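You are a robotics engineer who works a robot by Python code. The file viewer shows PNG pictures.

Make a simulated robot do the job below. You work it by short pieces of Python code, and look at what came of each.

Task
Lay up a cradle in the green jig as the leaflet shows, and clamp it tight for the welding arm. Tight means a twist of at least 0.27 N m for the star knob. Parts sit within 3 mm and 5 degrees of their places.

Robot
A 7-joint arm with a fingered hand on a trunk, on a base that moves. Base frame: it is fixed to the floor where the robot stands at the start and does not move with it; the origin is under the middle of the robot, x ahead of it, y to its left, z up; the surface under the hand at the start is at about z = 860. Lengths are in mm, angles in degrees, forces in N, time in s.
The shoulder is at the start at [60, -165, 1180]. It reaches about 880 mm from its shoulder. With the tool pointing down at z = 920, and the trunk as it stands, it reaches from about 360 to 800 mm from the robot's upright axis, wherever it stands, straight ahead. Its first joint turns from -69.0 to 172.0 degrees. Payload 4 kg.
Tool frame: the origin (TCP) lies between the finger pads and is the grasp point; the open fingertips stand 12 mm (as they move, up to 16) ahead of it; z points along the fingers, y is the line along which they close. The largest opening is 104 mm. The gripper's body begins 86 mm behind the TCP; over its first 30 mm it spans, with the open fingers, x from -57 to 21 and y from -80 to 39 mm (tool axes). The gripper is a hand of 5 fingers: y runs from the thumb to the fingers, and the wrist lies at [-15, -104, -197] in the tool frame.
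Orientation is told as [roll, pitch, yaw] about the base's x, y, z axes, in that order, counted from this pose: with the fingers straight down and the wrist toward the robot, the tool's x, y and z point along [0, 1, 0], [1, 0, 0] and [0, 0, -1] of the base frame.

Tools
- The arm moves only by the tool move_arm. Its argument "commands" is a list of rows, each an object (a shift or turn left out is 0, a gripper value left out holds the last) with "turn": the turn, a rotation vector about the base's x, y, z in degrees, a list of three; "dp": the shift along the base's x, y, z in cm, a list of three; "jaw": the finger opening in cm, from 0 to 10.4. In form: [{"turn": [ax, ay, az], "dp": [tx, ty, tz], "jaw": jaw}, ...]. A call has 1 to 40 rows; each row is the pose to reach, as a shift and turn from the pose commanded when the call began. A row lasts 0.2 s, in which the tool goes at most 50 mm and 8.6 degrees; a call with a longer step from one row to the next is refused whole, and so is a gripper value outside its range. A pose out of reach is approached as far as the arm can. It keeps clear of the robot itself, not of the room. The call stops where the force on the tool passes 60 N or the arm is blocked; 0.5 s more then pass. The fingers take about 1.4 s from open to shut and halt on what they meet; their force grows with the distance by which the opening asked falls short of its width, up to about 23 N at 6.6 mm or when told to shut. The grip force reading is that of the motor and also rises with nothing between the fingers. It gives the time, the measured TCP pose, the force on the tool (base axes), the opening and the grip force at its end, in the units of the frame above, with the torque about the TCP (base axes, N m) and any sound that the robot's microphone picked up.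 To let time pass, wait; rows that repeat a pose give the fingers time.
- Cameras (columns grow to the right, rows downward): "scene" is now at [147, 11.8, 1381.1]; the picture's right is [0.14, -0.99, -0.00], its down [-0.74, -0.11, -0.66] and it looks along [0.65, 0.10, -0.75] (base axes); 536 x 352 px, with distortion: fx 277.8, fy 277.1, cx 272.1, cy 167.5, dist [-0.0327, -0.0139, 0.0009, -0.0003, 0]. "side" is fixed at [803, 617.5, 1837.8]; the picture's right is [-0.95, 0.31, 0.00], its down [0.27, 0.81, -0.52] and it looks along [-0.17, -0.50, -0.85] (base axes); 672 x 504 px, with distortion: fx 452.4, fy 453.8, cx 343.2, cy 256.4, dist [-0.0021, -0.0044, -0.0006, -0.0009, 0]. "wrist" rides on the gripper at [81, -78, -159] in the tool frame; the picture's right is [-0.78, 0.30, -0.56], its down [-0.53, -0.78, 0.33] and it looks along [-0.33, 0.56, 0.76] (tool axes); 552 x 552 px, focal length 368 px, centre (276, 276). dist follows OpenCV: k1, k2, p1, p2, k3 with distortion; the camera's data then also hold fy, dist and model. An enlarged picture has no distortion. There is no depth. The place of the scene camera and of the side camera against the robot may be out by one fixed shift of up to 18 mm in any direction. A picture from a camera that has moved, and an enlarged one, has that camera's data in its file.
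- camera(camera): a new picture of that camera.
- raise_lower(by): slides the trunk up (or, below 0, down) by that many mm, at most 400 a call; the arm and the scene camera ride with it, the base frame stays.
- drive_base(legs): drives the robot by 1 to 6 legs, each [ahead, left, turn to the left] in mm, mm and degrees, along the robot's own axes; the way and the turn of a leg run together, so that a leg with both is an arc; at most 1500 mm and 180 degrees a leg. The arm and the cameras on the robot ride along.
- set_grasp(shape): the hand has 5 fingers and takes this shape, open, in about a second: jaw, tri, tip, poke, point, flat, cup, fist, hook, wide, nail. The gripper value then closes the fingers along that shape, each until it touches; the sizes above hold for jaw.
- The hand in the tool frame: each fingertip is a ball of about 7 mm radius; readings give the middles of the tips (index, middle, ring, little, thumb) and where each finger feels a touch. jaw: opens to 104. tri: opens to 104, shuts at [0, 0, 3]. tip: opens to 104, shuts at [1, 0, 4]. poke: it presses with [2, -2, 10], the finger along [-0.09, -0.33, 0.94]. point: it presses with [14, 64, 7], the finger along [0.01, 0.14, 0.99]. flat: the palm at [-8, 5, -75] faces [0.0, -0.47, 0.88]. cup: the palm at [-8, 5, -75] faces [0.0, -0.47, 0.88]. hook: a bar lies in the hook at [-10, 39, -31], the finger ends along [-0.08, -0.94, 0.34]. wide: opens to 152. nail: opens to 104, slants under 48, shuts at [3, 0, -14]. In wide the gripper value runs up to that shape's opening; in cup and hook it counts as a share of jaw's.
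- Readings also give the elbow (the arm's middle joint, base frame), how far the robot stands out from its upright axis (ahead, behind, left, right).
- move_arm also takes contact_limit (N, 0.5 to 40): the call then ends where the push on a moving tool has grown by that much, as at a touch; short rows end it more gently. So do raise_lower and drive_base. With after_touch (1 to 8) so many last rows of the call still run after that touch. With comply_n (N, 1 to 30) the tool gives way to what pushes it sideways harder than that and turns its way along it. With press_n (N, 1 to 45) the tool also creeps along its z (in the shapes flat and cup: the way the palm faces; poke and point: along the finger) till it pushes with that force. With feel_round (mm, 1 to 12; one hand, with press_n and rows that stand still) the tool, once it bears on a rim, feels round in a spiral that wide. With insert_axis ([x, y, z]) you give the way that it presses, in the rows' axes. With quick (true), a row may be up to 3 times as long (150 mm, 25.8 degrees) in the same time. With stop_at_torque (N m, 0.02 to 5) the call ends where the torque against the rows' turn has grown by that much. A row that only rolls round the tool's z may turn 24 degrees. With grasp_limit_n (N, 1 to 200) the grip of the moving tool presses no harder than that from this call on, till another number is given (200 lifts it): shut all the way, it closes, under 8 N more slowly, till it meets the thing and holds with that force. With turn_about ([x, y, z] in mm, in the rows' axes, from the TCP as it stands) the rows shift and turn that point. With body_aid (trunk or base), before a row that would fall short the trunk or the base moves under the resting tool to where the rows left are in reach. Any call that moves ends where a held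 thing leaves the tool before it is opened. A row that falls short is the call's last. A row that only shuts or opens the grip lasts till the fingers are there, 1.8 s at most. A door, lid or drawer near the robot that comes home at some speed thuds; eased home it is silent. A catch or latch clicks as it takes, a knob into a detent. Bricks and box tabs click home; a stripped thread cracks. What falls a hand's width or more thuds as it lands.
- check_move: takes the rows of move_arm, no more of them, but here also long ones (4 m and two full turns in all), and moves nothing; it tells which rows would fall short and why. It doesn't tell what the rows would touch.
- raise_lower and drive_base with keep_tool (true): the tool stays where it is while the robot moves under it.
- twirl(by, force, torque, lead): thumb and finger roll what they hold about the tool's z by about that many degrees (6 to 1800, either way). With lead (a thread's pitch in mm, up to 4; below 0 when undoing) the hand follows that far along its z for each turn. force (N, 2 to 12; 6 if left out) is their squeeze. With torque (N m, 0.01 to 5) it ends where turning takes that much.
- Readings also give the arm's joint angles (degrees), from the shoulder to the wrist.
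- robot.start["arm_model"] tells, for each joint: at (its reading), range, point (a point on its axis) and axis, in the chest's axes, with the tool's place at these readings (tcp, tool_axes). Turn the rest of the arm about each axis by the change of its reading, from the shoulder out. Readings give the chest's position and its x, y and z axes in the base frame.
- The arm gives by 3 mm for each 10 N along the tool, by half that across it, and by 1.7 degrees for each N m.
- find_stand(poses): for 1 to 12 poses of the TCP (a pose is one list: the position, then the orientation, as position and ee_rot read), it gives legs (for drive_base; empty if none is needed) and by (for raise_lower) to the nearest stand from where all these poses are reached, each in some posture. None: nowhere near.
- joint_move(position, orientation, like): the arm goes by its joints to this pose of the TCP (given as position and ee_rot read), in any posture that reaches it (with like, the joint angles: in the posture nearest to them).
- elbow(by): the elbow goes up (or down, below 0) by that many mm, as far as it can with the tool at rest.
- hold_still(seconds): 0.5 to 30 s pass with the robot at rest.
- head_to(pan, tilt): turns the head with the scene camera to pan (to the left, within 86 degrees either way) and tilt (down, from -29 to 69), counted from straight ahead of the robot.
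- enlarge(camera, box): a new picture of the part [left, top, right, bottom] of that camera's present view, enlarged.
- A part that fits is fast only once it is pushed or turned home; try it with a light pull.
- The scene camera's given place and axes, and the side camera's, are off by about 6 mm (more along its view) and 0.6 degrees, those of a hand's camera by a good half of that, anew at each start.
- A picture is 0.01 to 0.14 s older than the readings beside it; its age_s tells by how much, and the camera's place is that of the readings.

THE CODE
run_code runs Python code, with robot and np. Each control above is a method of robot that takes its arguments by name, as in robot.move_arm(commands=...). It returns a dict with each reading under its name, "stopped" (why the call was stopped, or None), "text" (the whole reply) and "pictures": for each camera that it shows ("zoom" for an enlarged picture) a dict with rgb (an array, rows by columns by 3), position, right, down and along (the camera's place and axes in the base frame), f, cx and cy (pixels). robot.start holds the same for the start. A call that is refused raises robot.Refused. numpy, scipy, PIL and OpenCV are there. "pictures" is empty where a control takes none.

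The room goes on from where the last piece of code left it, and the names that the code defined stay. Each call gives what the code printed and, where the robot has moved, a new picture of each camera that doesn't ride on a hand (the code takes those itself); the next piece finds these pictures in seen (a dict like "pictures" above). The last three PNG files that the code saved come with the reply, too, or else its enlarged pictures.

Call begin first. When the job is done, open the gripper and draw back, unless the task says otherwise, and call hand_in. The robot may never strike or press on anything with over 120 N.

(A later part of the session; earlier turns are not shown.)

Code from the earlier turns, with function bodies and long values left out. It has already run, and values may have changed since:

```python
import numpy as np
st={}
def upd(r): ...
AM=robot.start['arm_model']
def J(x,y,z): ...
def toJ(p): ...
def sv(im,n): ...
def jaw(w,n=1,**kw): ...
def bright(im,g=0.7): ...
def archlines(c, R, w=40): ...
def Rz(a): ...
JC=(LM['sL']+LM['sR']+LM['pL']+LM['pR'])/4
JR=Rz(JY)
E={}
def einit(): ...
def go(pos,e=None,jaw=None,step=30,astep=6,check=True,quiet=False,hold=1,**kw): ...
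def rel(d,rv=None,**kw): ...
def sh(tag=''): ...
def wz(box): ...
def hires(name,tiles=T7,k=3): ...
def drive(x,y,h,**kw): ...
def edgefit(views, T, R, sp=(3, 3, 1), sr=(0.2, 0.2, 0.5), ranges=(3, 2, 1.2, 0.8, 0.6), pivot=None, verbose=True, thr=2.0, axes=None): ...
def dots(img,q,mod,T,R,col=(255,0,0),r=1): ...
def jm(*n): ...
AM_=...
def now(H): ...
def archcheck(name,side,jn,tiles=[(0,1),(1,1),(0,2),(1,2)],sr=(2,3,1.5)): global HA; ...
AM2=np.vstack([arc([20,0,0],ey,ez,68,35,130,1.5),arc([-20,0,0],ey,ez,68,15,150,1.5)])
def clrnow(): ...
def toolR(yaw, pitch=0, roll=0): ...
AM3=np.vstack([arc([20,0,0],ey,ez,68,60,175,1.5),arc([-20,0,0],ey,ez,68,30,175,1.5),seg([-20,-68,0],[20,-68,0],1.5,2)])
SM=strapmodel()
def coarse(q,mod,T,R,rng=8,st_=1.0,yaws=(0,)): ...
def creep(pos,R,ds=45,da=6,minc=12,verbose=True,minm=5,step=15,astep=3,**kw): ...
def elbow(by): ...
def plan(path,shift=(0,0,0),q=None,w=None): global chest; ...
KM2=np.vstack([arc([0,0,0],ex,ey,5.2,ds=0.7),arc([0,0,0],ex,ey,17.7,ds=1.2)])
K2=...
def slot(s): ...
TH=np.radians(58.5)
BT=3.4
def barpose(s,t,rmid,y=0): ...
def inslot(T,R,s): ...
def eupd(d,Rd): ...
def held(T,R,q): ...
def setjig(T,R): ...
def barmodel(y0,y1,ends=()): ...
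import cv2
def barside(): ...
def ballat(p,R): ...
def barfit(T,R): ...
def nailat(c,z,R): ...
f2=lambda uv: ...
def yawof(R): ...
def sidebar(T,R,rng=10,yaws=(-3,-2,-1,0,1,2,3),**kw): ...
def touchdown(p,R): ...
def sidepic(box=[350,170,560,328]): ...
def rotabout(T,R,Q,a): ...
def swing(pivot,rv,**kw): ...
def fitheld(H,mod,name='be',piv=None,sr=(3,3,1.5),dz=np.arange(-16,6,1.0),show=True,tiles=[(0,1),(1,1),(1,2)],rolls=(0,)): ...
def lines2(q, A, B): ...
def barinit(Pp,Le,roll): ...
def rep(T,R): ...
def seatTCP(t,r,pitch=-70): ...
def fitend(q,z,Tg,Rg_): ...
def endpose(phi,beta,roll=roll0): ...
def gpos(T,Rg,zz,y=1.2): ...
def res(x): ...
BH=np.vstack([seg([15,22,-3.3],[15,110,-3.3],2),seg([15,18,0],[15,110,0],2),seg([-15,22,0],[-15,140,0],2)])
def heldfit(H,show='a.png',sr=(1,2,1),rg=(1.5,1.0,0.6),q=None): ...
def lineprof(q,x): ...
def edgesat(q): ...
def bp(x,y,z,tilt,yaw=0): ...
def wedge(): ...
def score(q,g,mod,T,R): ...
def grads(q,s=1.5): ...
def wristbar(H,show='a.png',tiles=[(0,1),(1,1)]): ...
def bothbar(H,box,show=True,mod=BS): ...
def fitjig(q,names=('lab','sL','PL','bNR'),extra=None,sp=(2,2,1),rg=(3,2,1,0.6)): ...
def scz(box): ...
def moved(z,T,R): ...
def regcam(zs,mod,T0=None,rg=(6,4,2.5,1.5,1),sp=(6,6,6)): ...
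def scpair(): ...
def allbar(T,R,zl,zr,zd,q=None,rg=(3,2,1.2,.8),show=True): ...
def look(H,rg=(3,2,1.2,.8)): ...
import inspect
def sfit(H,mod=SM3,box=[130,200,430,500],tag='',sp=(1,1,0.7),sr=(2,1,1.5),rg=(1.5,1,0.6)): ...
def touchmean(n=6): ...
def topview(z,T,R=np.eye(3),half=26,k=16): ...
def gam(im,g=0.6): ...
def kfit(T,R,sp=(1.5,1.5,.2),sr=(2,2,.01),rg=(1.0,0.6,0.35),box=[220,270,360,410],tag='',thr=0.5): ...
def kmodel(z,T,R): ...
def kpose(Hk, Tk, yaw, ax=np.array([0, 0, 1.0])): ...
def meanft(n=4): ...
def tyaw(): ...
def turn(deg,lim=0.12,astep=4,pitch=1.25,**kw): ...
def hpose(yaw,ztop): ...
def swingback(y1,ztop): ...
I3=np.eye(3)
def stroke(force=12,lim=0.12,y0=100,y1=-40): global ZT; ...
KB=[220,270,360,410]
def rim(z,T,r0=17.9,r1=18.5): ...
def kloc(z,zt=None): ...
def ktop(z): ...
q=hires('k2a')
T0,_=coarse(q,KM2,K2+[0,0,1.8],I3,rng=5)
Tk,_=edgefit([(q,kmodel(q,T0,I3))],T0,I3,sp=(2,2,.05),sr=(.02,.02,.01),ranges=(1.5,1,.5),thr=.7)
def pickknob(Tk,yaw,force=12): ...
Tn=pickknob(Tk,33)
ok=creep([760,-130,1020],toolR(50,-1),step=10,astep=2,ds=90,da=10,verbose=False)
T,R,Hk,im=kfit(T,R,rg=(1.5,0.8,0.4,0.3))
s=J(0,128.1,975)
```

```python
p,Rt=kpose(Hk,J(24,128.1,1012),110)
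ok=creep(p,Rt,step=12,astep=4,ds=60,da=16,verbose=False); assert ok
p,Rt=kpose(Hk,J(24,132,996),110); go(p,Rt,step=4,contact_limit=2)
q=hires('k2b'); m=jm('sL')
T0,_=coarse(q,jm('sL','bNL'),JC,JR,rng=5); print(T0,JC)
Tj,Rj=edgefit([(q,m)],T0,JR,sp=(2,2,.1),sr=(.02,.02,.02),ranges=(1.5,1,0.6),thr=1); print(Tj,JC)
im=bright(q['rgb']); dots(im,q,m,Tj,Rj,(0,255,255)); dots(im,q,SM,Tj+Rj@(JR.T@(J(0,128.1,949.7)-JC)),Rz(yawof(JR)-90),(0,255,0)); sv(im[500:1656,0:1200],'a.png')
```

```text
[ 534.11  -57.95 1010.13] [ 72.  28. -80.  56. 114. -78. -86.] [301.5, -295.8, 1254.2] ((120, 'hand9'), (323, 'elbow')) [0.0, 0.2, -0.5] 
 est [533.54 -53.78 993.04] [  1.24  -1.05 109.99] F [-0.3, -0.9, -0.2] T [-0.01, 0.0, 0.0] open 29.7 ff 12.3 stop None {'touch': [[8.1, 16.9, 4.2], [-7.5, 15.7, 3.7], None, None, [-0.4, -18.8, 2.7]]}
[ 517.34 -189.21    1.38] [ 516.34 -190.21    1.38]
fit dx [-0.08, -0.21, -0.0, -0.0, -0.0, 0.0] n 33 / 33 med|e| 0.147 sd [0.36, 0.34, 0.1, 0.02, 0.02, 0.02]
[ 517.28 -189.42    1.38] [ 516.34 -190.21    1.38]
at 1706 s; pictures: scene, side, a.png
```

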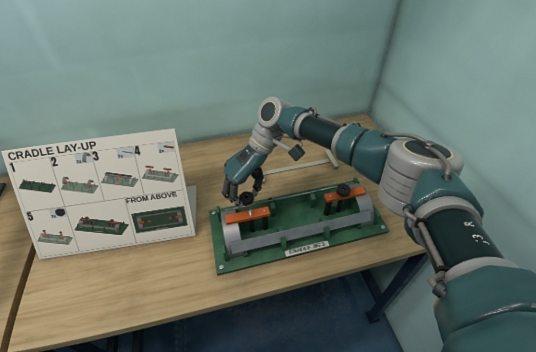

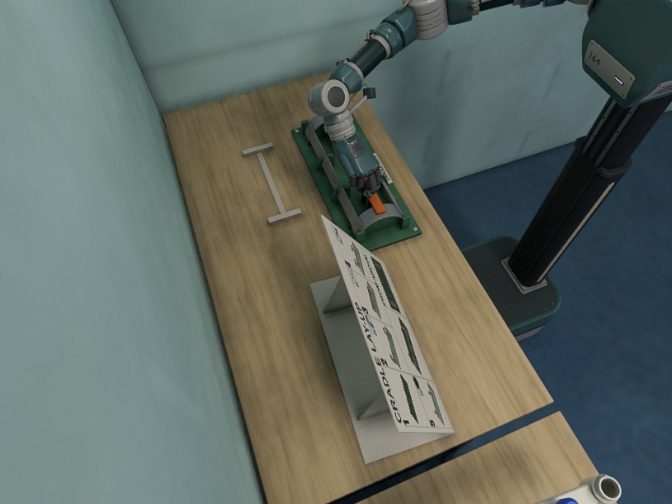

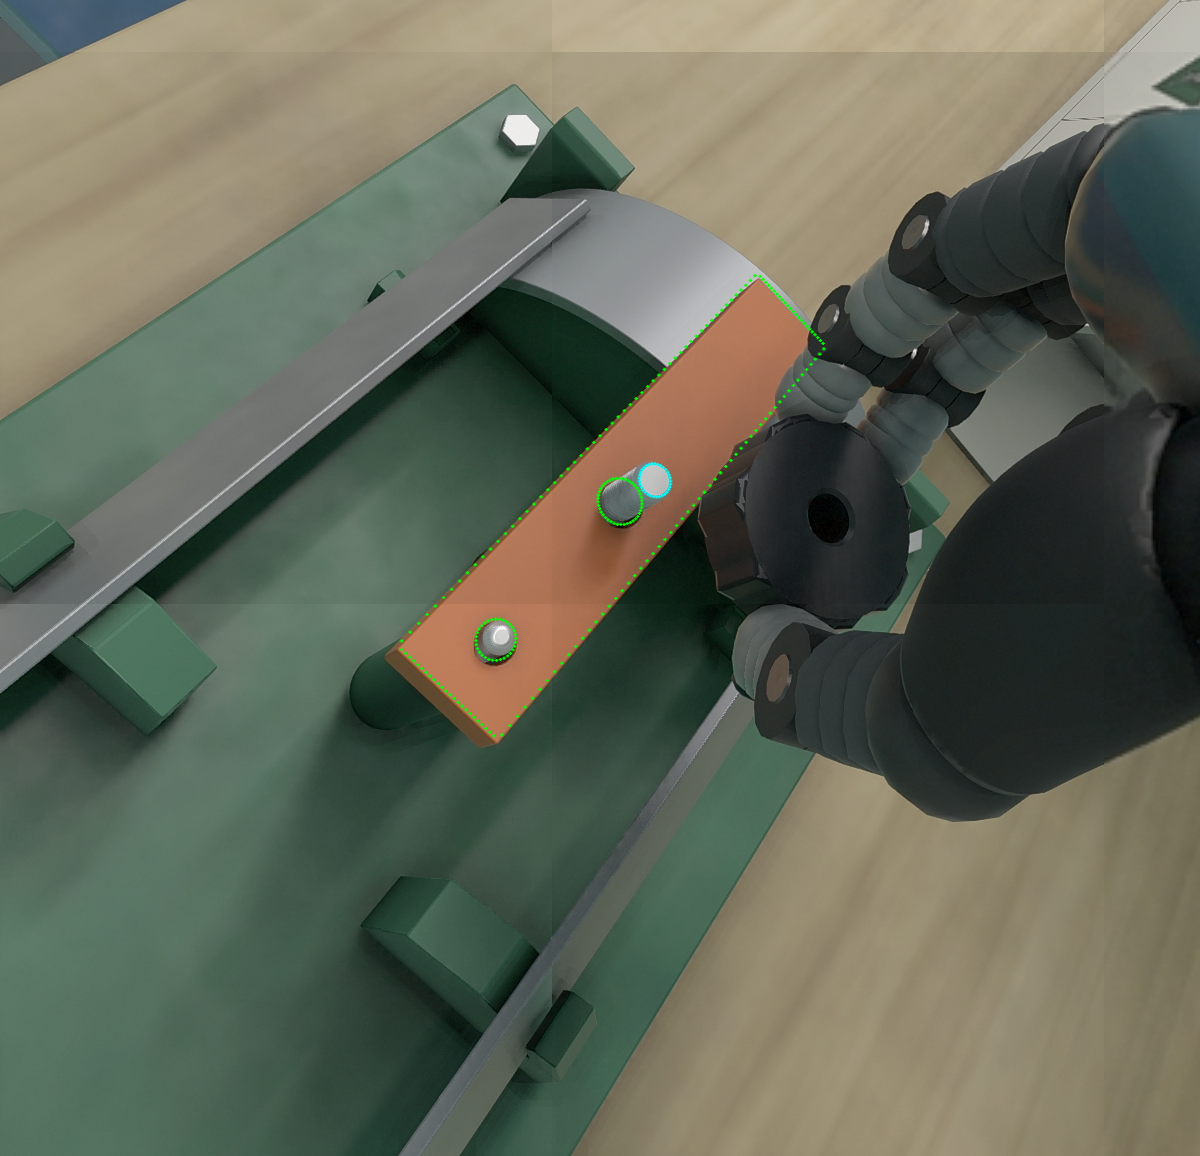

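```python
setjig(Tj,Rj); SLt=J(0,128.1,966.1); print(SLt)
T,R=now(Hk); T,R,Hk,im=kfit(T,R,rg=(1,0.6,0.3),sp=(1,1,.1),sr=(.7,.7,.01))
p,Rt=kpose(Hk,SLt+[0,0,28],110); go(p,Rt,step=4,contact_limit=2)
p,Rt=kpose(Hk,SLt+[0,0,26],110); go(p,Rt,step=1,contact_limit=2,quiet=True)
T,R=now(Hk); T,R,Hk,im=kfit(T,R,rg=(1,0.6,0.3),sp=(1,1,.1),sr=(.7,.7,.01)); print('rel',T-SLt)
p,Rt=kpose(Hk,SLt+[0,0,11],110); go(p,Rt,step=0.5,contact_limit=2.5)
print(meanft())
T,R=now(Hk); T,R,Hk2,im=kfit(T,R,rg=(1,0.6,0.3),sp=(1,1,.3)); print('rel',T-SLt); sv(im,'a.png')
```

```text
[510.63 -59.18 967.17]
fit dx [0.45, -0.16, -0.01, -0.02, 0.88, -0.0] n 192 / 202 med|e| 0.067 sd [0.08, 0.04, 0.1, 0.38, 0.26, 0.01]
 knob [533.55 -54.04 996.6 ] axis tilt [0.23 0.8 ] in tool [ 0.16 -0.18 -3.56]
 est [510.52 -59.23 991.46] [  0.86  -1.66 109.95] F [0.7, -0.6, -0.2] T [0.0, 0.01, 0.01] open 29.7 ff 12.7 stop None {'touch': [[8.4, 16.7, 4.0], [-7.3, 16.4, 4.1], None, None, [0.3, -18.9, 4.1]]}
fit dx [-0.03, -0.02, -0.0, -0.17, 0.07, 0.0] n 191 / 202 med|e| 0.064 sd [0.08, 0.04, 0.1, 0.38, 0.26, 0.01]
 knob [510.56 -59.31 993.29] axis tilt [-0.24  0.2 ] in tool [ 0.16 -0.22 -3.56]
rel [-0.07 -0.13 26.12]
 est [510.89 -59.23 975.66] [  0.73  -1.77 109.87] F [-2.3, -0.2, 0.7] T [-0.03, 0.0, 0.01] open 29.7 ff 11.9 stop stopped in row 32: the force on the tool changed by as much as was asked; the commanded pose now lies on the row's line, as far along as the tool got {'touch': [[8.6, 16.8, 4.0], [-6.3, 15.2, 4.2], None, None, [1.4, -19.5, 1.6]], 'stopped in row 32': "the force on the tool changed by as much as was asked; the commanded pose now lies on the row's line, as far along as the tool got"}
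(array([-1.89, -1.14, -0.14]), array([-0.04, -0.01,  0.01]))
fit dx [-0.65, 0.36, -0.02, -0.86, -0.88, -0.0] n 188 / 202 med|e| 0.063 sd [0.18, 0.05, 0.25, 0.47, 0.33, 0.01]
 knob [510.39 -60.12 979.19] axis tilt [-1.19 -0.61] in tool [ 0.82 -0.56 -3.54]
rel [-0.24 -0.94 12.02]
at 1717 s; pictures: scene, side, a.png
```

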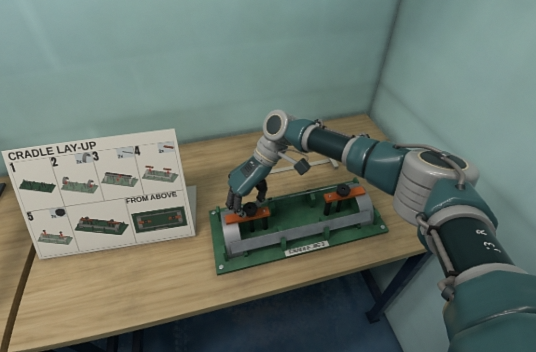

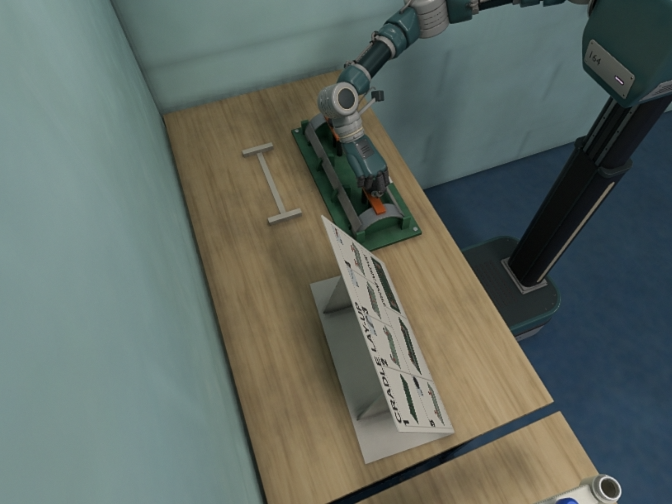

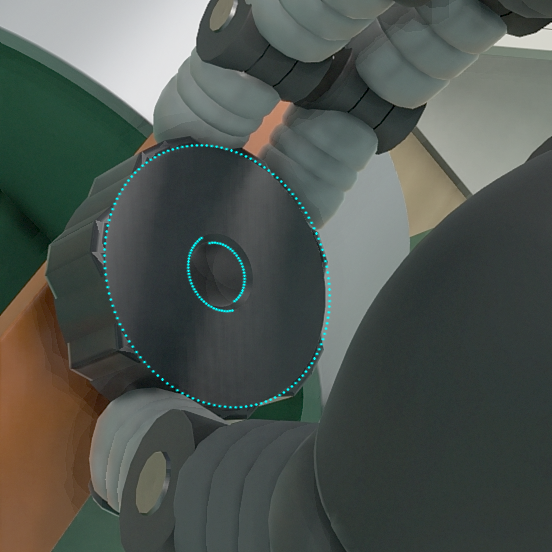

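```python
rel([-0.5,-0.4,-0.8],step=0.5,hold=2,contact_limit=3.5); print(meanft())
KAX=np.array([510.3,-60.0,0]); TURN=[0.]; ZT=979.0
for i in range(4):
    d,F=turn(-32); TURN[0]+=d; ZT+=1.25*d/360
    if st['stopped'] or np.linalg.norm(F)>7: break
jaw(52,2); zA=wz(KB); swingback(112,ZT); zB=wz(KB); print(st['joint angles'])
T0=np.array([KAX[0],KAX[1],ZT+.8])
T,R=edgefit([(zA,kmodel(zA,T0,I3)),(zB,kmodel(zB,T0,I3))],T0,I3,sp=(2,2,2),sr=(1,1,.01),ranges=(1.5,.8,.4),thr=.5); print(T,toJ(T),np.degrees(R[:2,2]))
sv(np.hstack([gam(topview(zA,T,I3,24,12)),gam(topview(zB,T,I3,24,12))]),'a.png')
```

```text
est [510.46 -59.43 975.17] [  0.72  -1.76 109.86] F [0.8, -2.2, 1.5] T [-0.04, 0.0, -0.01] open 30.0 ff 12.4 stop None {'mean force': [-0.37, -1.94, 1.06], 'touch': [[8.3, 16.5, 3.8], [-6.3, 15.8, 3.6], None, None, [0.2, -19.3, 2.9]]}
(array([ 0.15, -1.9 ,  1.61]), array([-0.06, -0.02,  0.01]))
yaw 77.7 [511.24 -59.15 975.1 ] F [ 0.71 -0.99  1.85] T [-0.05, 0.06, 0.04] open 29.8 ff 12.3  []
yaw 46.0 [510.88 -59.83 975.28] F [ 0.63 -1.6   3.03] T [0.0, -0.03, 0.03] open 29.7 ff 12.1  []
yaw 13.8 [511.11 -60.95 974.98] F [-1.84 -1.12 -0.37] T [-0.01, 0.04, 0.04] open 29.4 ff 12.3  []
yaw -18.4 [510.27 -60.91 975.47] F [-1.   -3.5   0.85] T [0.02, 0.05, 0.05] open 29.4 ff 12.0  []
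[69.6, 31.5, -83.3, 62.4, 114.4, -72.7, -87.1]
fit dx [-0.66, -0.64, 0.97, 0.23, -0.36, 0.0] n 382 / 404 med|e| 0.123 sd [0.04, 0.03, 0.05, 0.24, 0.29, 0.01]
[509.64 -60.64 980.33] [ -1.1  126.67 979.25] [-0.36 -0.23]
at 1738 s; pictures: scene, side, a.png
```

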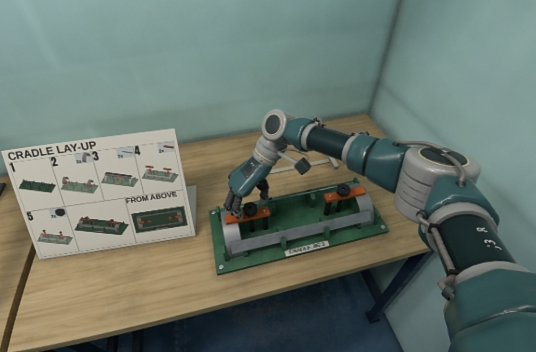

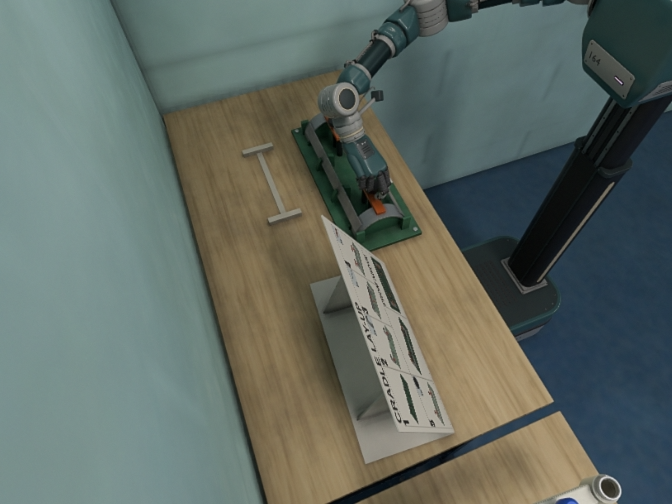

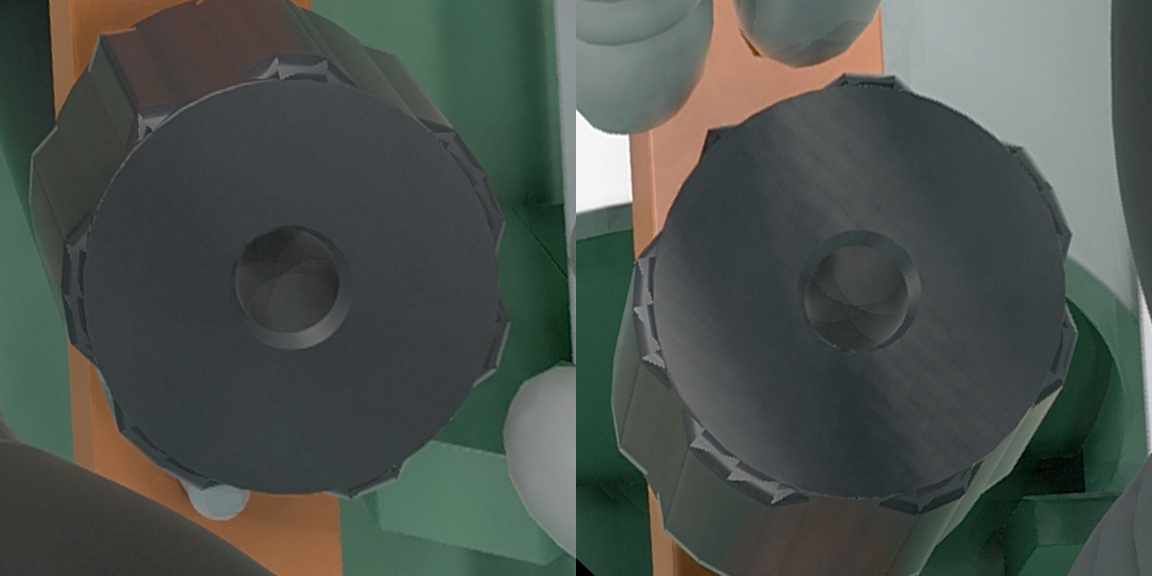

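```python
KAX=np.array([510.0,-60.7,0]); ZT=979.3
def stroke(force=12,lim=0.11,y1=-20,chunk=44):
    global ZT
    jaw(20,2,grasp_limit_n=force)
    tot=0; stop=False
    while tyaw()>y1+2:
        d,F=turn(max(-chunk,y1-tyaw()),lim=lim,astep=4.5); tot+=d
        if st['stopped'] or np.linalg.norm(F)>8 or st['ft_torque'][2]>0.125: stop=True; break
    TURN[0]+=tot; ZT+=1.25*tot/360
    print('stroke',round(tot),'total',round(TURN[0]),'ZT',round(ZT,2),st['joint angles'])
    return stop
for k in range(9):
    stop=stroke()
    if stop: break
    jaw(52,1); zA=wz(KB); swingback(112,ZT)
if not stop:
    zB=wz(KB); T0=np.array([KAX[0],KAX[1],ZT+.8])
    T,R=edgefit([(zA,kmodel(zA,T0,I3)),(zB,kmodel(zB,T0,I3))],T0,I3,sp=(2,2,2),sr=(1,1,.01),ranges=(1.5,.8,.4),thr=.5); print(T,toJ(T),np.degrees(R[:2,2]))
sv(gam(wz(KB)['rgb']),'a.png')
```

```text
yaw 67.8 [511.31 -61.61 974.74] F [0.26 2.33 0.72] T [-0.03, 0.01, 0.01] open 30.1 ff 11.6  []
yaw 23.9 [510.63 -62.04 974.21] F [1.22 1.61 1.16] T [0.01, -0.03, 0.02] open 30.4 ff 12.1  []
yaw -19.9 [509.23 -62.68 974.57] F [0.01 1.93 1.35] T [0.05, -0.01, 0.03] open 30.5 ff 12.1  []
stroke -132 total -260 ZT 978.84 [62.1, 34.2, -84.0, 99.6, 28.2, -84.7, 92.4]
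yaw 68.0 [509.   -60.1  975.57] F [-2.25  0.6  -0.11] T [0.02, 0.02, -0.01] open 29.8 ff 11.9  []
yaw 23.8 [510.   -59.59 975.41] F [-1.36  2.36  0.25] T [-0.01, 0.0, 0.01] open 29.7 ff 12.0  []
yaw -20.3 [511.9  -59.91 974.47] F [-1.33  2.13  1.33] T [-0.02, -0.02, 0.07] open 28.9 ff 12.5  []
stroke -132 total -392 ZT 978.38 [65.7, 34.0, -88.2, 99.4, 30.3, -83.8, 95.2]
yaw 68.1 [508.84 -59.37 974.27] F [-0.48  2.96 -0.08] T [0.02, -0.01, 0.04] open 30.2 ff 11.8  []
yaw 24.3 [509.5  -59.96 974.18] F [-1.11  3.66  0.44] T [-0.02, 0.01, 0.04] open 30.4 ff 12.3  []
yaw -19.8 [510.97 -59.72 973.9 ] F [-0.66  1.2  -0.06] T [-0.01, -0.03, 0.03] open 31.2 ff 8.8  []
stroke -132 total -524 ZT 977.93 [68.2, 34.0, -91.8, 99.5, 31.4, -82.2, 97.3]
yaw 68.0 [509.54 -60.2  972.7 ] F [-1.14  2.97  0.34] T [0.04, 0.01, 0.05] open 29.2 ff 12.3  []
yaw 24.1 [509.81 -60.1  973.17] F [-1.19  2.45  0.08] T [0.03, 0.01, 0.05] open 29.1 ff 12.6  []
yaw -20.0 [511.28 -59.9  973.25] F [-0.56  3.48  0.07] T [0.01, 0.02, 0.03] open 30.4 ff 12.2  []
stroke -132 total -656 ZT 977.47 [70.7, 33.9, -95.3, 99.6, 32.8, -81.2, 99.5]
yaw 68.1 [509.97 -61.01 973.42] F [ 1.19  3.44 -0.15] T [0.04, -0.01, 0.08] open 30.1 ff 12.2  []
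yaw 24.1 [510.62 -60.74 972.91] F [-0.58  2.77  0.07] T [0.0, -0.02, 0.08] open 29.5 ff 12.1  []
yaw -19.9 [510.11 -61.51 973.65] F [-0.31  3.52 -0.23] T [0.01, -0.02, 0.03] open 29.5 ff 12.6  []
stroke -132 total -788 ZT 977.01 [71.6, 34.1, -96.8, 99.6, 33.3, -80.0, 100.3]
yaw 68.1 [508.77 -61.35 973.9 ] F [-1.16  2.74 -0.04] T [0.0, 0.05, 0.01] open 29.9 ff 11.9  []
yaw 24.2 [509.77 -58.96 974.03] F [-2.24  3.18 -0.37] T [0.0, 0.06, 0.0] open 30.4 ff 12.3  []
yaw -20.0 [510.94 -60.03 973.4 ] F [-0.98  2.63 -0.17] T [0.06, 0.03, 0.02] open 30.8 ff 12.3  []
stroke -132 total -920 ZT 976.55 [74.3, 33.3, -100.8, 98.9, 35.0, -78.3, 102.6]
yaw 68.1 [510.13 -61.8  972.54] F [ 0.12  2.56 -0.17] T [0.01, 0.03, 0.02] open 30.4 ff 12.4  []
yaw 24.0 [508.5  -61.77 972.7 ] F [-0.44  4.2  -0.17] T [0.01, -0.02, 0.04] open 31.8 ff 12.2  []
yaw -19.8 [508.58 -60.46 973.46] F [ 1.62  2.56 -0.04] T [0.0, 0.06, 0.05] open 30.2 ff 12.3  []
stroke -132 total -1052 ZT 976.09 [80.3, 33.7, -105.2, 101.9, 38.4, -78.3, 105.0]
yaw 68.0 [510.19 -60.72 972.36] F [-1.45  0.44  0.68] T [0.03, -0.02, -0.01] open 30.8 ff 12.0  []
yaw 24.1 [510.53 -60.96 971.58] F [-2.08  1.33  0.15] T [0.02, -0.01, 0.06] open 31.9 ff 11.9  []
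yaw -19.9 [509.71 -60.94 971.67] F [-2.73  1.12 -0.02] T [0.01, 0.0, 0.05] open 31.3 ff 11.9  []
stroke -132 total -1184 ZT 975.64 [77.9, 33.6, -103.5, 100.4, 37.3, -77.9, 103.9]
yaw 67.8 [508.64 -60.93 970.55] F [-1.32  2.19  0.73] T [0.0, 0.0, 0.01] open 30.7 ff 12.3  []
yaw 24.2 [508.57 -60.04 971.51] F [ 0.04  5.03 -0.01] T [0.02, -0.01, 0.05] open 30.8 ff 12.1  []
yaw -20.3 [510.22 -58.99 970.8 ] F [-1.05  2.87  0.41] T [-0.01, 0.05, 0.04] open 29.5 ff 12.2  []
stroke -132 total -1316 ZT 975.18 [75.5, 33.2, -100.9, 99.8, 35.7, -79.6, 102.9]
fit dx [0.32, 1.16, -0.83, -0.68, -0.31, -0.0] n 389 / 404 med|e| 0.091 sd [0.03, 0.03, 0.05, 0.22, 0.28, 0.01]
[510.32 -59.54 975.15] [ -0.35 127.74 974.08] [-0.31  0.68]
at 1897 s; pictures: scene, side, a.png
```

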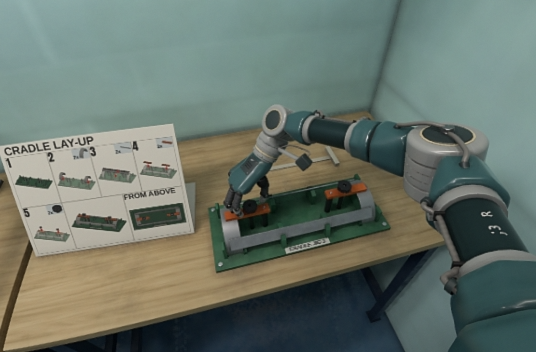

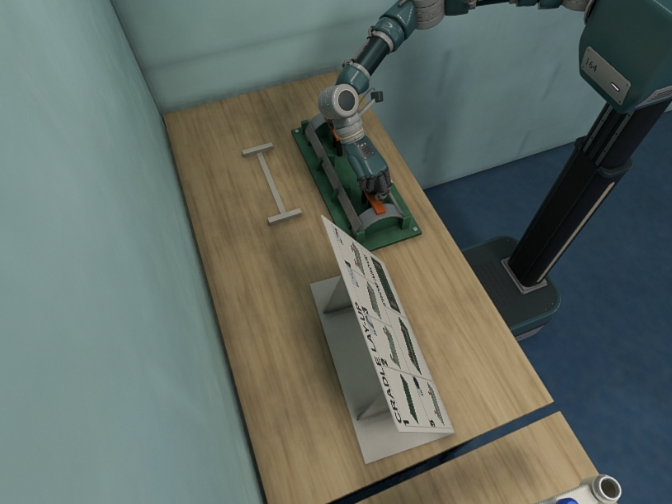

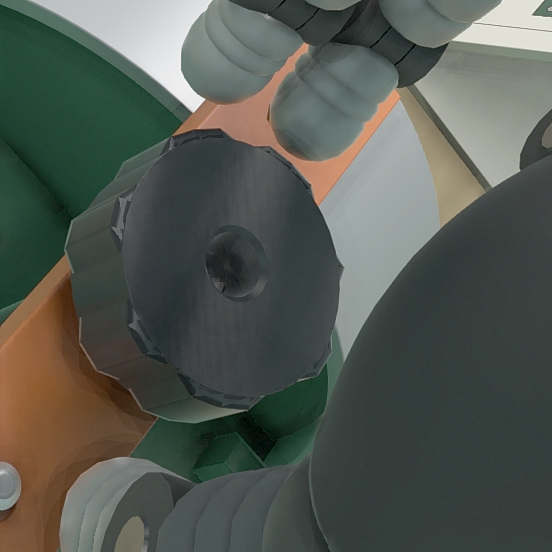

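```python
KAX=np.array([509.8,-60.0,0])
for k in range(3):
    stop=stroke(force=14,chunk=22)
    if stop: break
    jaw(52,1); zA=wz(KB); swingback(112,ZT)
print(meanft())
sv(gam(wz(KB)['rgb']),'a.png')
```

```text
yaw 90.1 [509.54 -60.91 971.24] F [1.38 0.93 0.27] T [-0.01, 0.02, 0.01] open 31.8 ff 13.9  []
yaw 68.0 [508.69 -61.24 970.76] F [ 2.4  -0.73 -0.14] T [0.0, -0.03, 0.04] open 31.7 ff 14.2  []
yaw 45.8 [508.42 -60.82 970.91] F [ 1.22 -0.26  0.07] T [0.01, 0.01, 0.02] open 31.8 ff 13.6  []
yaw 24.0 [508.14 -59.8  970.82] F [ 3.18 -0.74  0.07] T [0.0, -0.01, 0.01] open 31.6 ff 13.5  []
yaw 1.8 [508.19 -58.97 970.54] F [ 2.72 -1.44 -0.02] T [-0.04, -0.02, 0.04] open 31.5 ff 14.1  []
yaw -19.8 [509.14 -58.54 970.43] F [ 2.28 -1.88 -0.06] T [-0.04, -0.02, 0.07] open 31.0 ff 14.4  []
stroke -132 total -1448 ZT 974.72 [82.7, 33.4, -105.5, 102.7, 40.9, -79.3, 104.6]
yaw 90.1 [509.94 -60.77 971.6 ] F [-0.65 -0.4   0.27] T [-0.03, -0.02, -0.01] open 30.3 ff 14.0  []
yaw 68.0 [509.99 -61.05 971.39] F [-1.04 -1.61  1.91] T [-0.04, 0.02, 0.1] open 30.2 ff 13.7  []
yaw 46.0 [509.06 -60.61 971.36] F [ 0.31 -1.24  0.76] T [0.03, -0.04, 0.14] open 29.9 ff 14.4  []
stroke -66 total -1514 ZT 974.49 [96.1, 42.3, -123.2, 98.1, 72.9, -24.4, 25.4]
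(array([ 0.05, -1.03, -0.03]), array([-0.01, -0.01,  0.11]))
at 1924 s; pictures: scene, side, a.png
```

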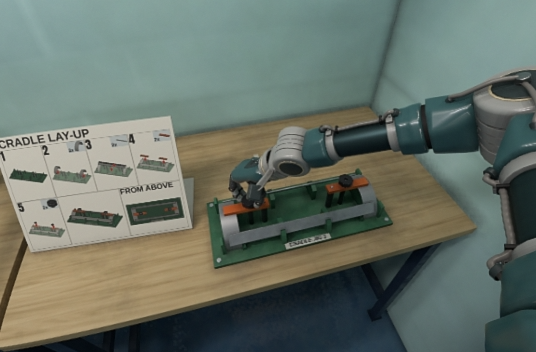

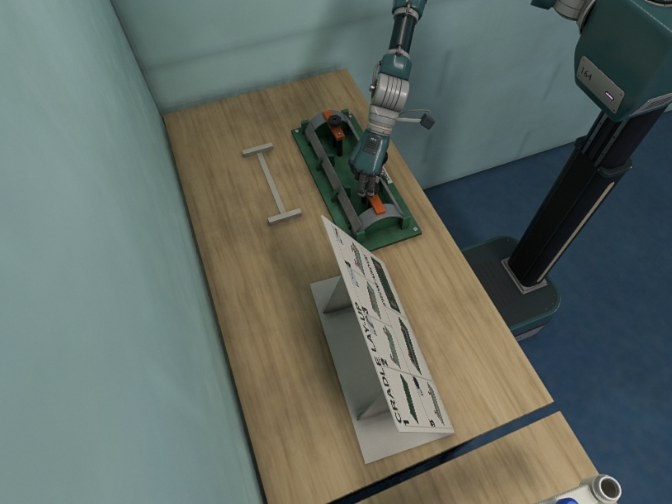

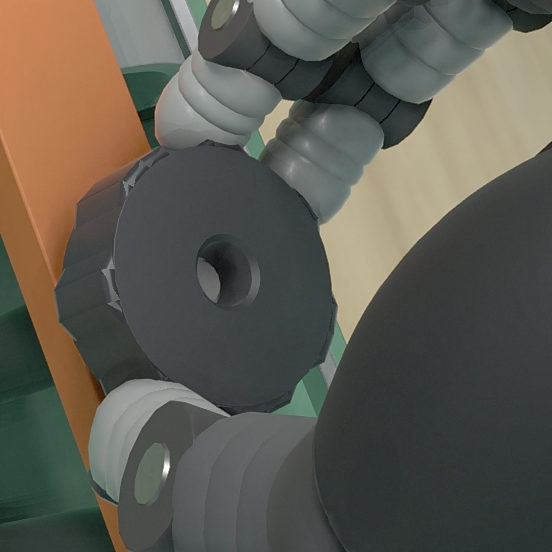

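```python
jaw(52,1); print(st['elbow'])
go(E['p']+[0,0,35],E['R'],step=8,contact_limit=3,quiet=True)
elbow(-95); einit(); print(st['joint angles'],st['elbow'],clrnow())
p,R=hpose(90,ZT); ok=creep(p+[0,0,35],R,step=10,astep=6,ds=60,da=25,verbose=False); assert ok
go(p+[0,0,10],R,step=6,contact_limit=3,quiet=True); z=wz([200,260,360,420]); Tq=kloc(z,975.2); print(Tq); KAX=np.array([Tq[0],Tq[1],0])
p,R=hpose(90,974.6); go(p,R,step=3,contact_limit=3); assert not st['stopped']
F0,T0q=meanft(8); print('zero',F0,T0q)
tops=[ktop(wz(KB))]
jaw(10,3,grasp_limit_n=200); sh()
LOG2=[]
for i in range(14):
    d,F=turn(-6,lim=None,astep=1.5,pitch=0)
    Fm,Tm=meanft(2); print('   mean',Fm,np.round(Tm-T0q,3).tolist()); LOG2.append((tyaw(),Tm[2]-T0q[2]))
    done=Tm[2]-T0q[2]>0.37
    if i%2==1 or done: tops.append(ktop(wz(KB)))
    if done or np.linalg.norm(Fm)>10: break
tl=list(tops)
while len(tl)%3: tl.append(0*tl[0])
sv(np.vstack([np.hstack(tl[i:i+3]) for i in range(0,len(tl),3)]),'a.png')
```

```text
[276.5, -368.9, 1326.3]
elbow [265.0, -383.5, 1318.6] [  93.   46. -114.  100.   75.  -32.   21.] [ 509.31  -59.11 1005.7 ] None
[93.4, 45.7, -113.8, 100.1, 74.7, -32.1, 21.0] [265.0, -383.5, 1318.6] ((120, 'hand2'), (237, 'elbow'))
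[ 509.33  -60.3  1005.36] [ 82.  41. -97.  80. 120. -55. -62.] [278.8, -363.1, 1274.7] ((129, 'hand6'), (258, 'elbow')) [0.5, 0.1, -0.5] 
[509.32 -60.57 975.2 ]
 est [509.33 -61.3  970.97] [-0.05 -0.76 89.98] F [-0.2, -0.3, -0.6] T [-0.04, -0.01, -0.01] open 51.9 ff 0.0 stop None 
zero [-0.12 -0.09 -0.1 ] [-0.01 -0.    0.  ]
 est [509.33 -61.3  970.97] [-0.05 -0.76 89.98] F [-1.1, 2.0, 1.4] T [0.03, -0.04, -0.03] open 28.7 ff 15.7 stop None {'mean force': [-0.14, 1.18, 0.22], 'touch': [[7.9, 17.3, 3.8], [-7.6, 18.6, 4.0], None, None, [0.4, -17.4, 2.3]]}
yaw 84.1 [509.04 -61.13 971.14] F [-2.84  3.4   0.06] T [0.01, 0.01, 0.11] open 27.6 ff 23.4  []
   mean [-2.54  3.54 -0.18] [0.034, 0.012, 0.111]
yaw 78.4 [508.83 -60.69 971.29] F [-2.67  3.13  1.03] T [-0.01, 0.03, 0.2] open 27.3 ff 22.9  []
   mean [-2.63  2.98 -0.07] [0.029, 0.028, 0.171]
yaw 72.4 [508.8  -60.53 971.36] F [-1.04  3.18  0.02] T [0.06, 0.01, 0.22] open 26.5 ff 22.8  []
   mean [-0.82  2.75 -0.16] [0.034, 0.038, 0.156]
yaw 66.4 [508.68 -60.33 971.26] F [-2.36  2.73 -0.08] T [0.05, 0.03, 0.19] open 26.7 ff 23.2  []
   mean [-2.22  3.16  0.14] [0.059, 0.042, 0.181]
yaw 60.5 [508.76 -60.14 971.28] F [-1.26  2.97  0.71] T [0.02, 0.01, 0.16] open 26.3 ff 23.1  []
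   mean [-1.15  3.09  0.41] [0.029, 0.017, 0.226]
yaw 54.6 [508.9  -59.94 971.55] F [-0.01  4.98 -0.24] T [0.03, 0.01, 0.21] open 26.3 ff 23.1  []
   mean [ 0.03  4.75 -0.07] [0.034, -0.003, 0.206]
yaw 48.6 [508.8  -59.81 971.54] F [-0.41  4.43 -0.25] T [0.02, -0.05, 0.29] open 26.2 ff 22.9  []
   mean [0.01 4.4  0.06] [0.004, -0.018, 0.256]
yaw 42.7 [508.89 -59.83 971.62] F [ 0.22  5.33 -0.14] T [0.02, 0.02, 0.32] open 26.2 ff 22.6  []
   mean [0.62 5.11 0.1 ] [0.064, -0.008, 0.271]
yaw 36.9 [509.14 -59.75 971.67] F [-0.66  5.03 -0.21] T [0.03, -0.03, 0.32] open 26.0 ff 22.9  []
   mean [-1.47  4.94 -0.23] [-0.001, -0.018, 0.311]
yaw 30.8 [509.07 -59.34 971.59] F [-1.6   4.68  0.74] T [0.01, -0.01, 0.3] open 25.5 ff 22.8  []
   mean [-1.82  4.05  0.86] [0.009, -0.018, 0.276]
yaw 24.8 [508.99 -59.11 971.51] F [0.36 4.83 0.05] T [0.02, -0.01, 0.39] open 25.8 ff 23.5  []
   mean [1.31 4.55 0.09] [0.039, -0.003, 0.341]
yaw 18.9 [509.05 -58.86 971.5 ] F [ 1.25  5.3  -0.02] T [-0.01, 0.01, 0.4] open 25.8 ff 22.6  []
   mean [ 1.24  5.45 -0.1 ] [0.019, 0.002, 0.371]
at 1971 s; pictures: scene, side, a.png
```

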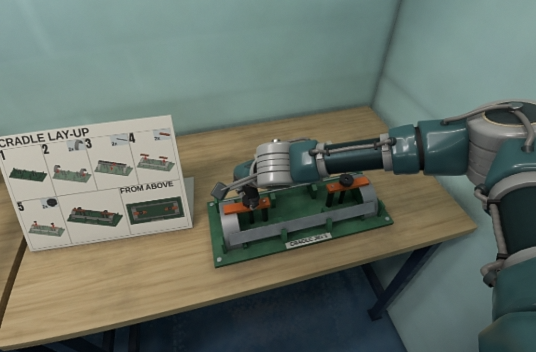

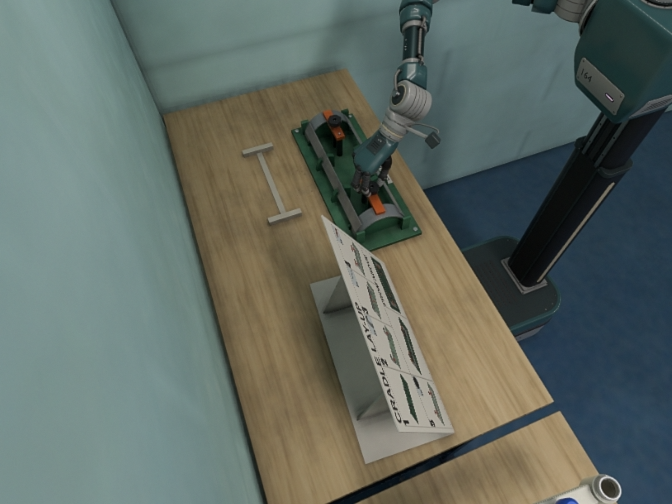

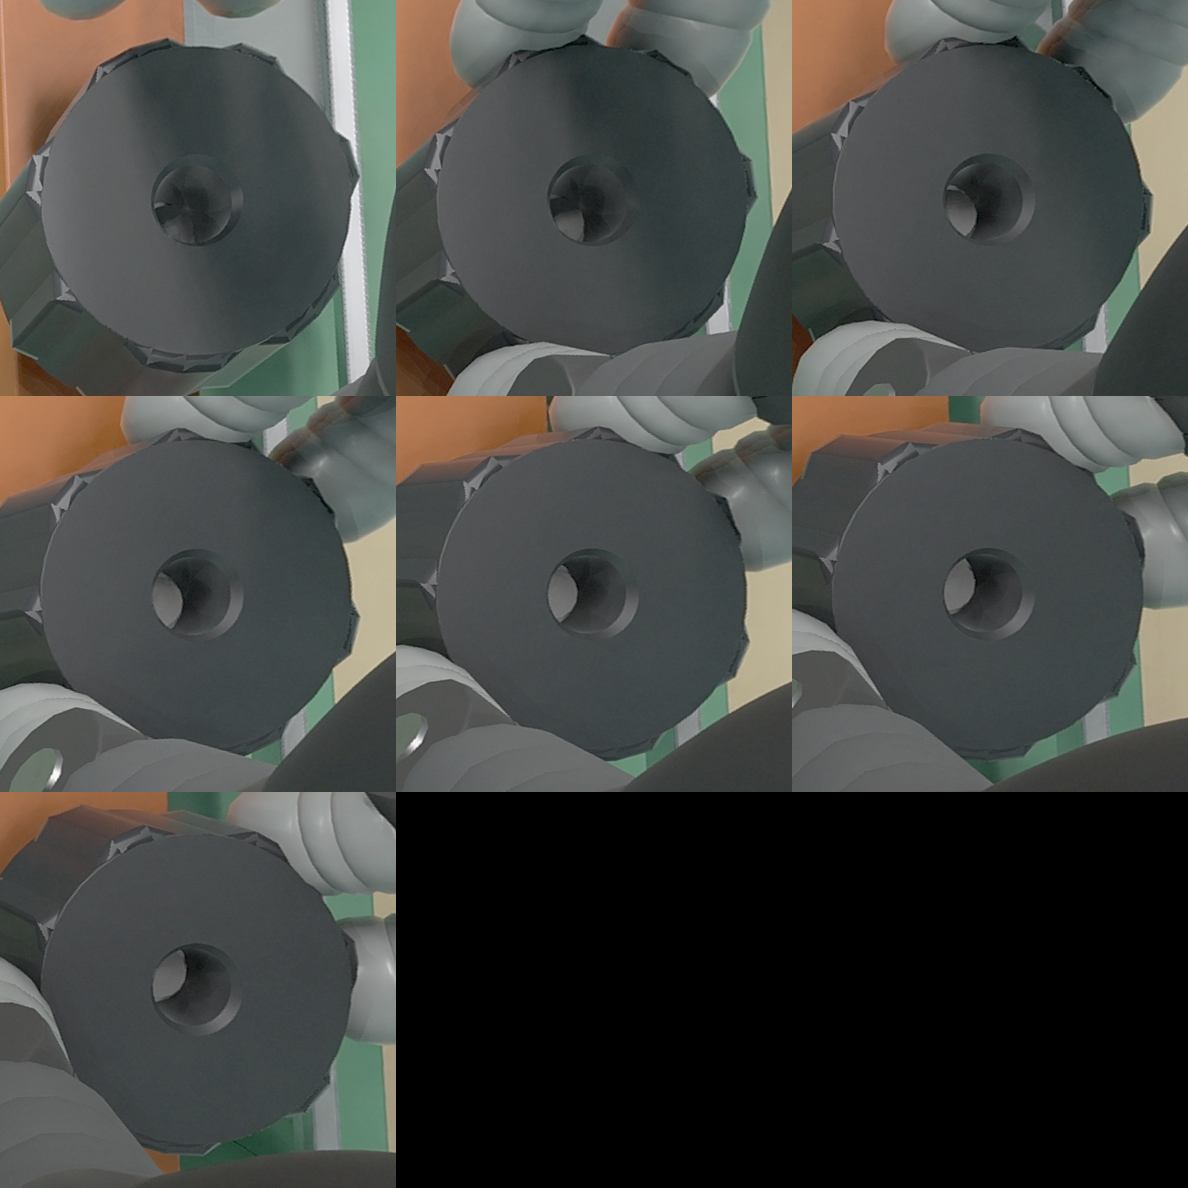

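```python
d,F=turn(-5,lim=None,astep=1.5,pitch=0); Fm,Tm=meanft(4); print('   mean',Fm,np.round(Tm-T0q,3).tolist()); t0=ktop(wz(KB))
jaw(52,2); sh(); upd(robot.hold_still(seconds=5)); t2=ktop(wz(KB))
sv(np.hstack([tops[-1],t0,t2]),'a.png')
ok=creep(E['p']+[0,0,55],E['R'],step=8,ds=60,contact_limit=3,verbose=False); print(ok)
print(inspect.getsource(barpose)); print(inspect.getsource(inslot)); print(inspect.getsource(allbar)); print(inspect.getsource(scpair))
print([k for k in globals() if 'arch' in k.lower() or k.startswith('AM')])
```

```text
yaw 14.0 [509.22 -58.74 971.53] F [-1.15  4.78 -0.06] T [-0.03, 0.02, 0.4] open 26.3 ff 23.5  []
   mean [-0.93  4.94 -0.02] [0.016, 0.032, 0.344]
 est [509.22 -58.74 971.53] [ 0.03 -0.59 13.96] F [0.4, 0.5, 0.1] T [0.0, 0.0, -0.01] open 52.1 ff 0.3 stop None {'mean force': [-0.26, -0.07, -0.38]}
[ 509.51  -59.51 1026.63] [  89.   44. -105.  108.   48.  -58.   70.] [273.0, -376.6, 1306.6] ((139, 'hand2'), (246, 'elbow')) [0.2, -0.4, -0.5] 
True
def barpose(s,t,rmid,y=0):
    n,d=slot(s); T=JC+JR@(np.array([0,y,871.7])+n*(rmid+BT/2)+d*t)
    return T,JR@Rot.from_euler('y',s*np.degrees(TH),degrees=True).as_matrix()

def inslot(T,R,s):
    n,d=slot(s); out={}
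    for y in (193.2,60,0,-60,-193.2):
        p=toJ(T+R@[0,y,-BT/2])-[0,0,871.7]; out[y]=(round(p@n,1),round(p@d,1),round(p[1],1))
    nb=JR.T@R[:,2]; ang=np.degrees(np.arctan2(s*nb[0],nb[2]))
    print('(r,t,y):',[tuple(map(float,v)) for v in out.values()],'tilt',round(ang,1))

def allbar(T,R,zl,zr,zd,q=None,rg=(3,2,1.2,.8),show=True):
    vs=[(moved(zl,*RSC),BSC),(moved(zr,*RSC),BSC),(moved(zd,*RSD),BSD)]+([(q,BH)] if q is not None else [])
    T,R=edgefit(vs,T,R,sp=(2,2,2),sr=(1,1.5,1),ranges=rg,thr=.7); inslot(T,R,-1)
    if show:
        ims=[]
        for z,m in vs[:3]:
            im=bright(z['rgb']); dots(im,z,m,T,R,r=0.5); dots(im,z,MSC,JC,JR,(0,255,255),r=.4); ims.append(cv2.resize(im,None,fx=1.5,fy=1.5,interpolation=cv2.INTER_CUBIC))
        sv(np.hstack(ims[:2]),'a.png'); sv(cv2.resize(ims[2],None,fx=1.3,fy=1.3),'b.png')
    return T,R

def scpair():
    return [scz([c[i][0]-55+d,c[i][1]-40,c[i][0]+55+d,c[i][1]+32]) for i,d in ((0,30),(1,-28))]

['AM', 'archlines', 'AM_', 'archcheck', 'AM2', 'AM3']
at 1985 s; pictures: scene, side, a.png
```

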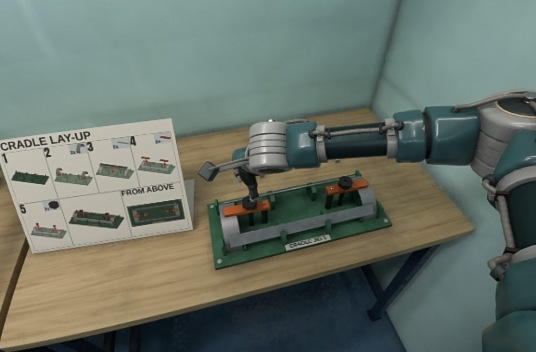

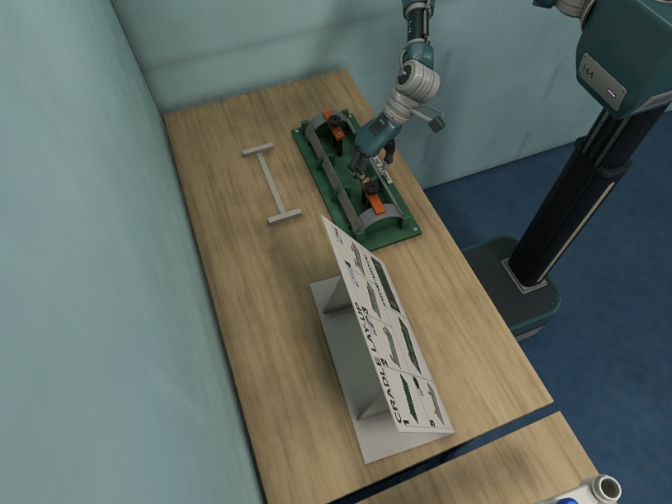

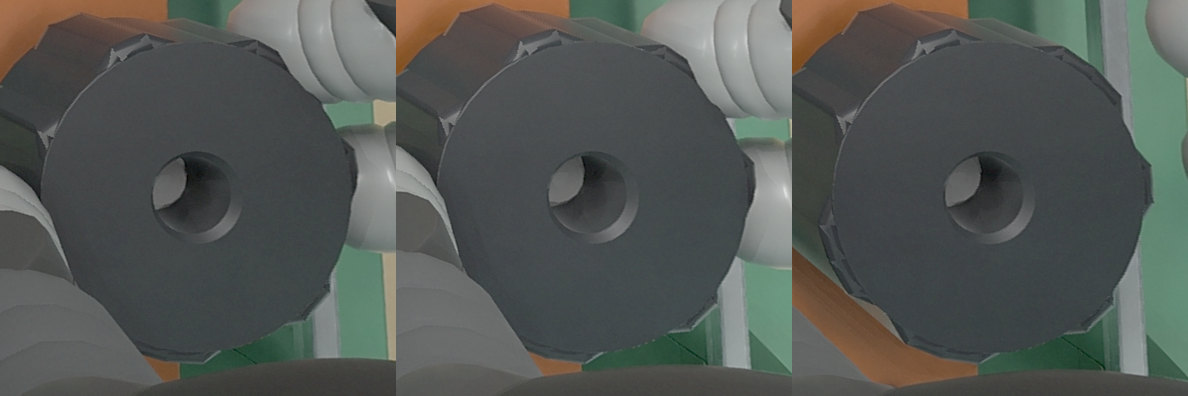

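```python
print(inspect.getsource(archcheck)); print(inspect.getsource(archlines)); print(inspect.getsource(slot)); print(AM.shape,AM2.shape,AM3.shape,BH.shape,BT,np.degrees(TH))
ok=creep(J(40,95,1045),toolR(25),step=15,ds=80,da=12,verbose=False); assert ok
qL=hires('fL'); sv(bright(qL['rgb']),'a.png')
ok=creep(J(40,-245,1045),toolR(25),step=20,ds=120,da=12,verbose=False); assert ok
qR=hires('fR'); sv(bright(qR['rgb']),'b.png')
```

```text
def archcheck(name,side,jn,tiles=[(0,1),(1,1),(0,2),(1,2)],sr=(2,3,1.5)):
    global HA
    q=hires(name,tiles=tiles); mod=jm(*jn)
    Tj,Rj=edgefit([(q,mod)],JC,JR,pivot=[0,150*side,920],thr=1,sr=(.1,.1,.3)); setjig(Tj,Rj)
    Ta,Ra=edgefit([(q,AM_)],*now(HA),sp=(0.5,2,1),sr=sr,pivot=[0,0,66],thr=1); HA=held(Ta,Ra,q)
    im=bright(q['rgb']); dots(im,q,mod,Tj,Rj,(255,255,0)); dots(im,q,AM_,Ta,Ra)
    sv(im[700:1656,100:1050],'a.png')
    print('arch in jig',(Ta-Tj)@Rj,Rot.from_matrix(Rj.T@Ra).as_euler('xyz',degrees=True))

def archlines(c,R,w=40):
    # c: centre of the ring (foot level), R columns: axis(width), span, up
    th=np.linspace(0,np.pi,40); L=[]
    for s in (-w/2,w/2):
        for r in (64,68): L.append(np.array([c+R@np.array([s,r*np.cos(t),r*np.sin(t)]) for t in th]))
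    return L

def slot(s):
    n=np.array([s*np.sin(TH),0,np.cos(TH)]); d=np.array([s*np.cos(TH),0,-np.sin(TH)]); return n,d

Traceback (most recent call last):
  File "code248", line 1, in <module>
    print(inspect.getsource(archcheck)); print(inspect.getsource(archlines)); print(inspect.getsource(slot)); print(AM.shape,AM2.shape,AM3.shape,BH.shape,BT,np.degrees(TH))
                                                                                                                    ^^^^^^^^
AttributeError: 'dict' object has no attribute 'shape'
at 1985 s; pictures: none, as the robot has not moved
```

```python
print(AM_.shape,AM_[:,:3].min(0),AM_[:,:3].max(0),BH.shape,BT,np.degrees(TH))
ok=creep(J(40,95,1045),toolR(25),step=15,ds=80,da=12,verbose=False); assert ok
qL=hires('fL'); sv(bright(qL['rgb']),'a.png')
ok=creep(J(40,-245,1045),toolR(25),step=20,ds=120,da=12,verbose=False); assert ok
qR=hires('fR'); sv(bright(qR['rgb']),'b.png')
```

```text
(161, 6) [-20.   -28.74   0.  ] [20.   68.   67.74] (149, 6) 3.4 58.5
[ 553.51  -89.86 1045.77] [  92.   46. -105.   97.   65.  -46.   42.] [263.8, -385.6, 1319.7] ((149, 'hand2'), (235, 'elbow')) [1.0, 0.3, 0.9] 
[ 575.19 -428.64 1047.  ] [ 82.  67. -93.  65. 110. -47. -33.] [165.9, -466.8, 1300.1] ((479, 'hand2'), (141, 'wrist')) [0.3, 0.1, -0.2]
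at 1993 s; pictures: scene, side, a.png, b.png
```

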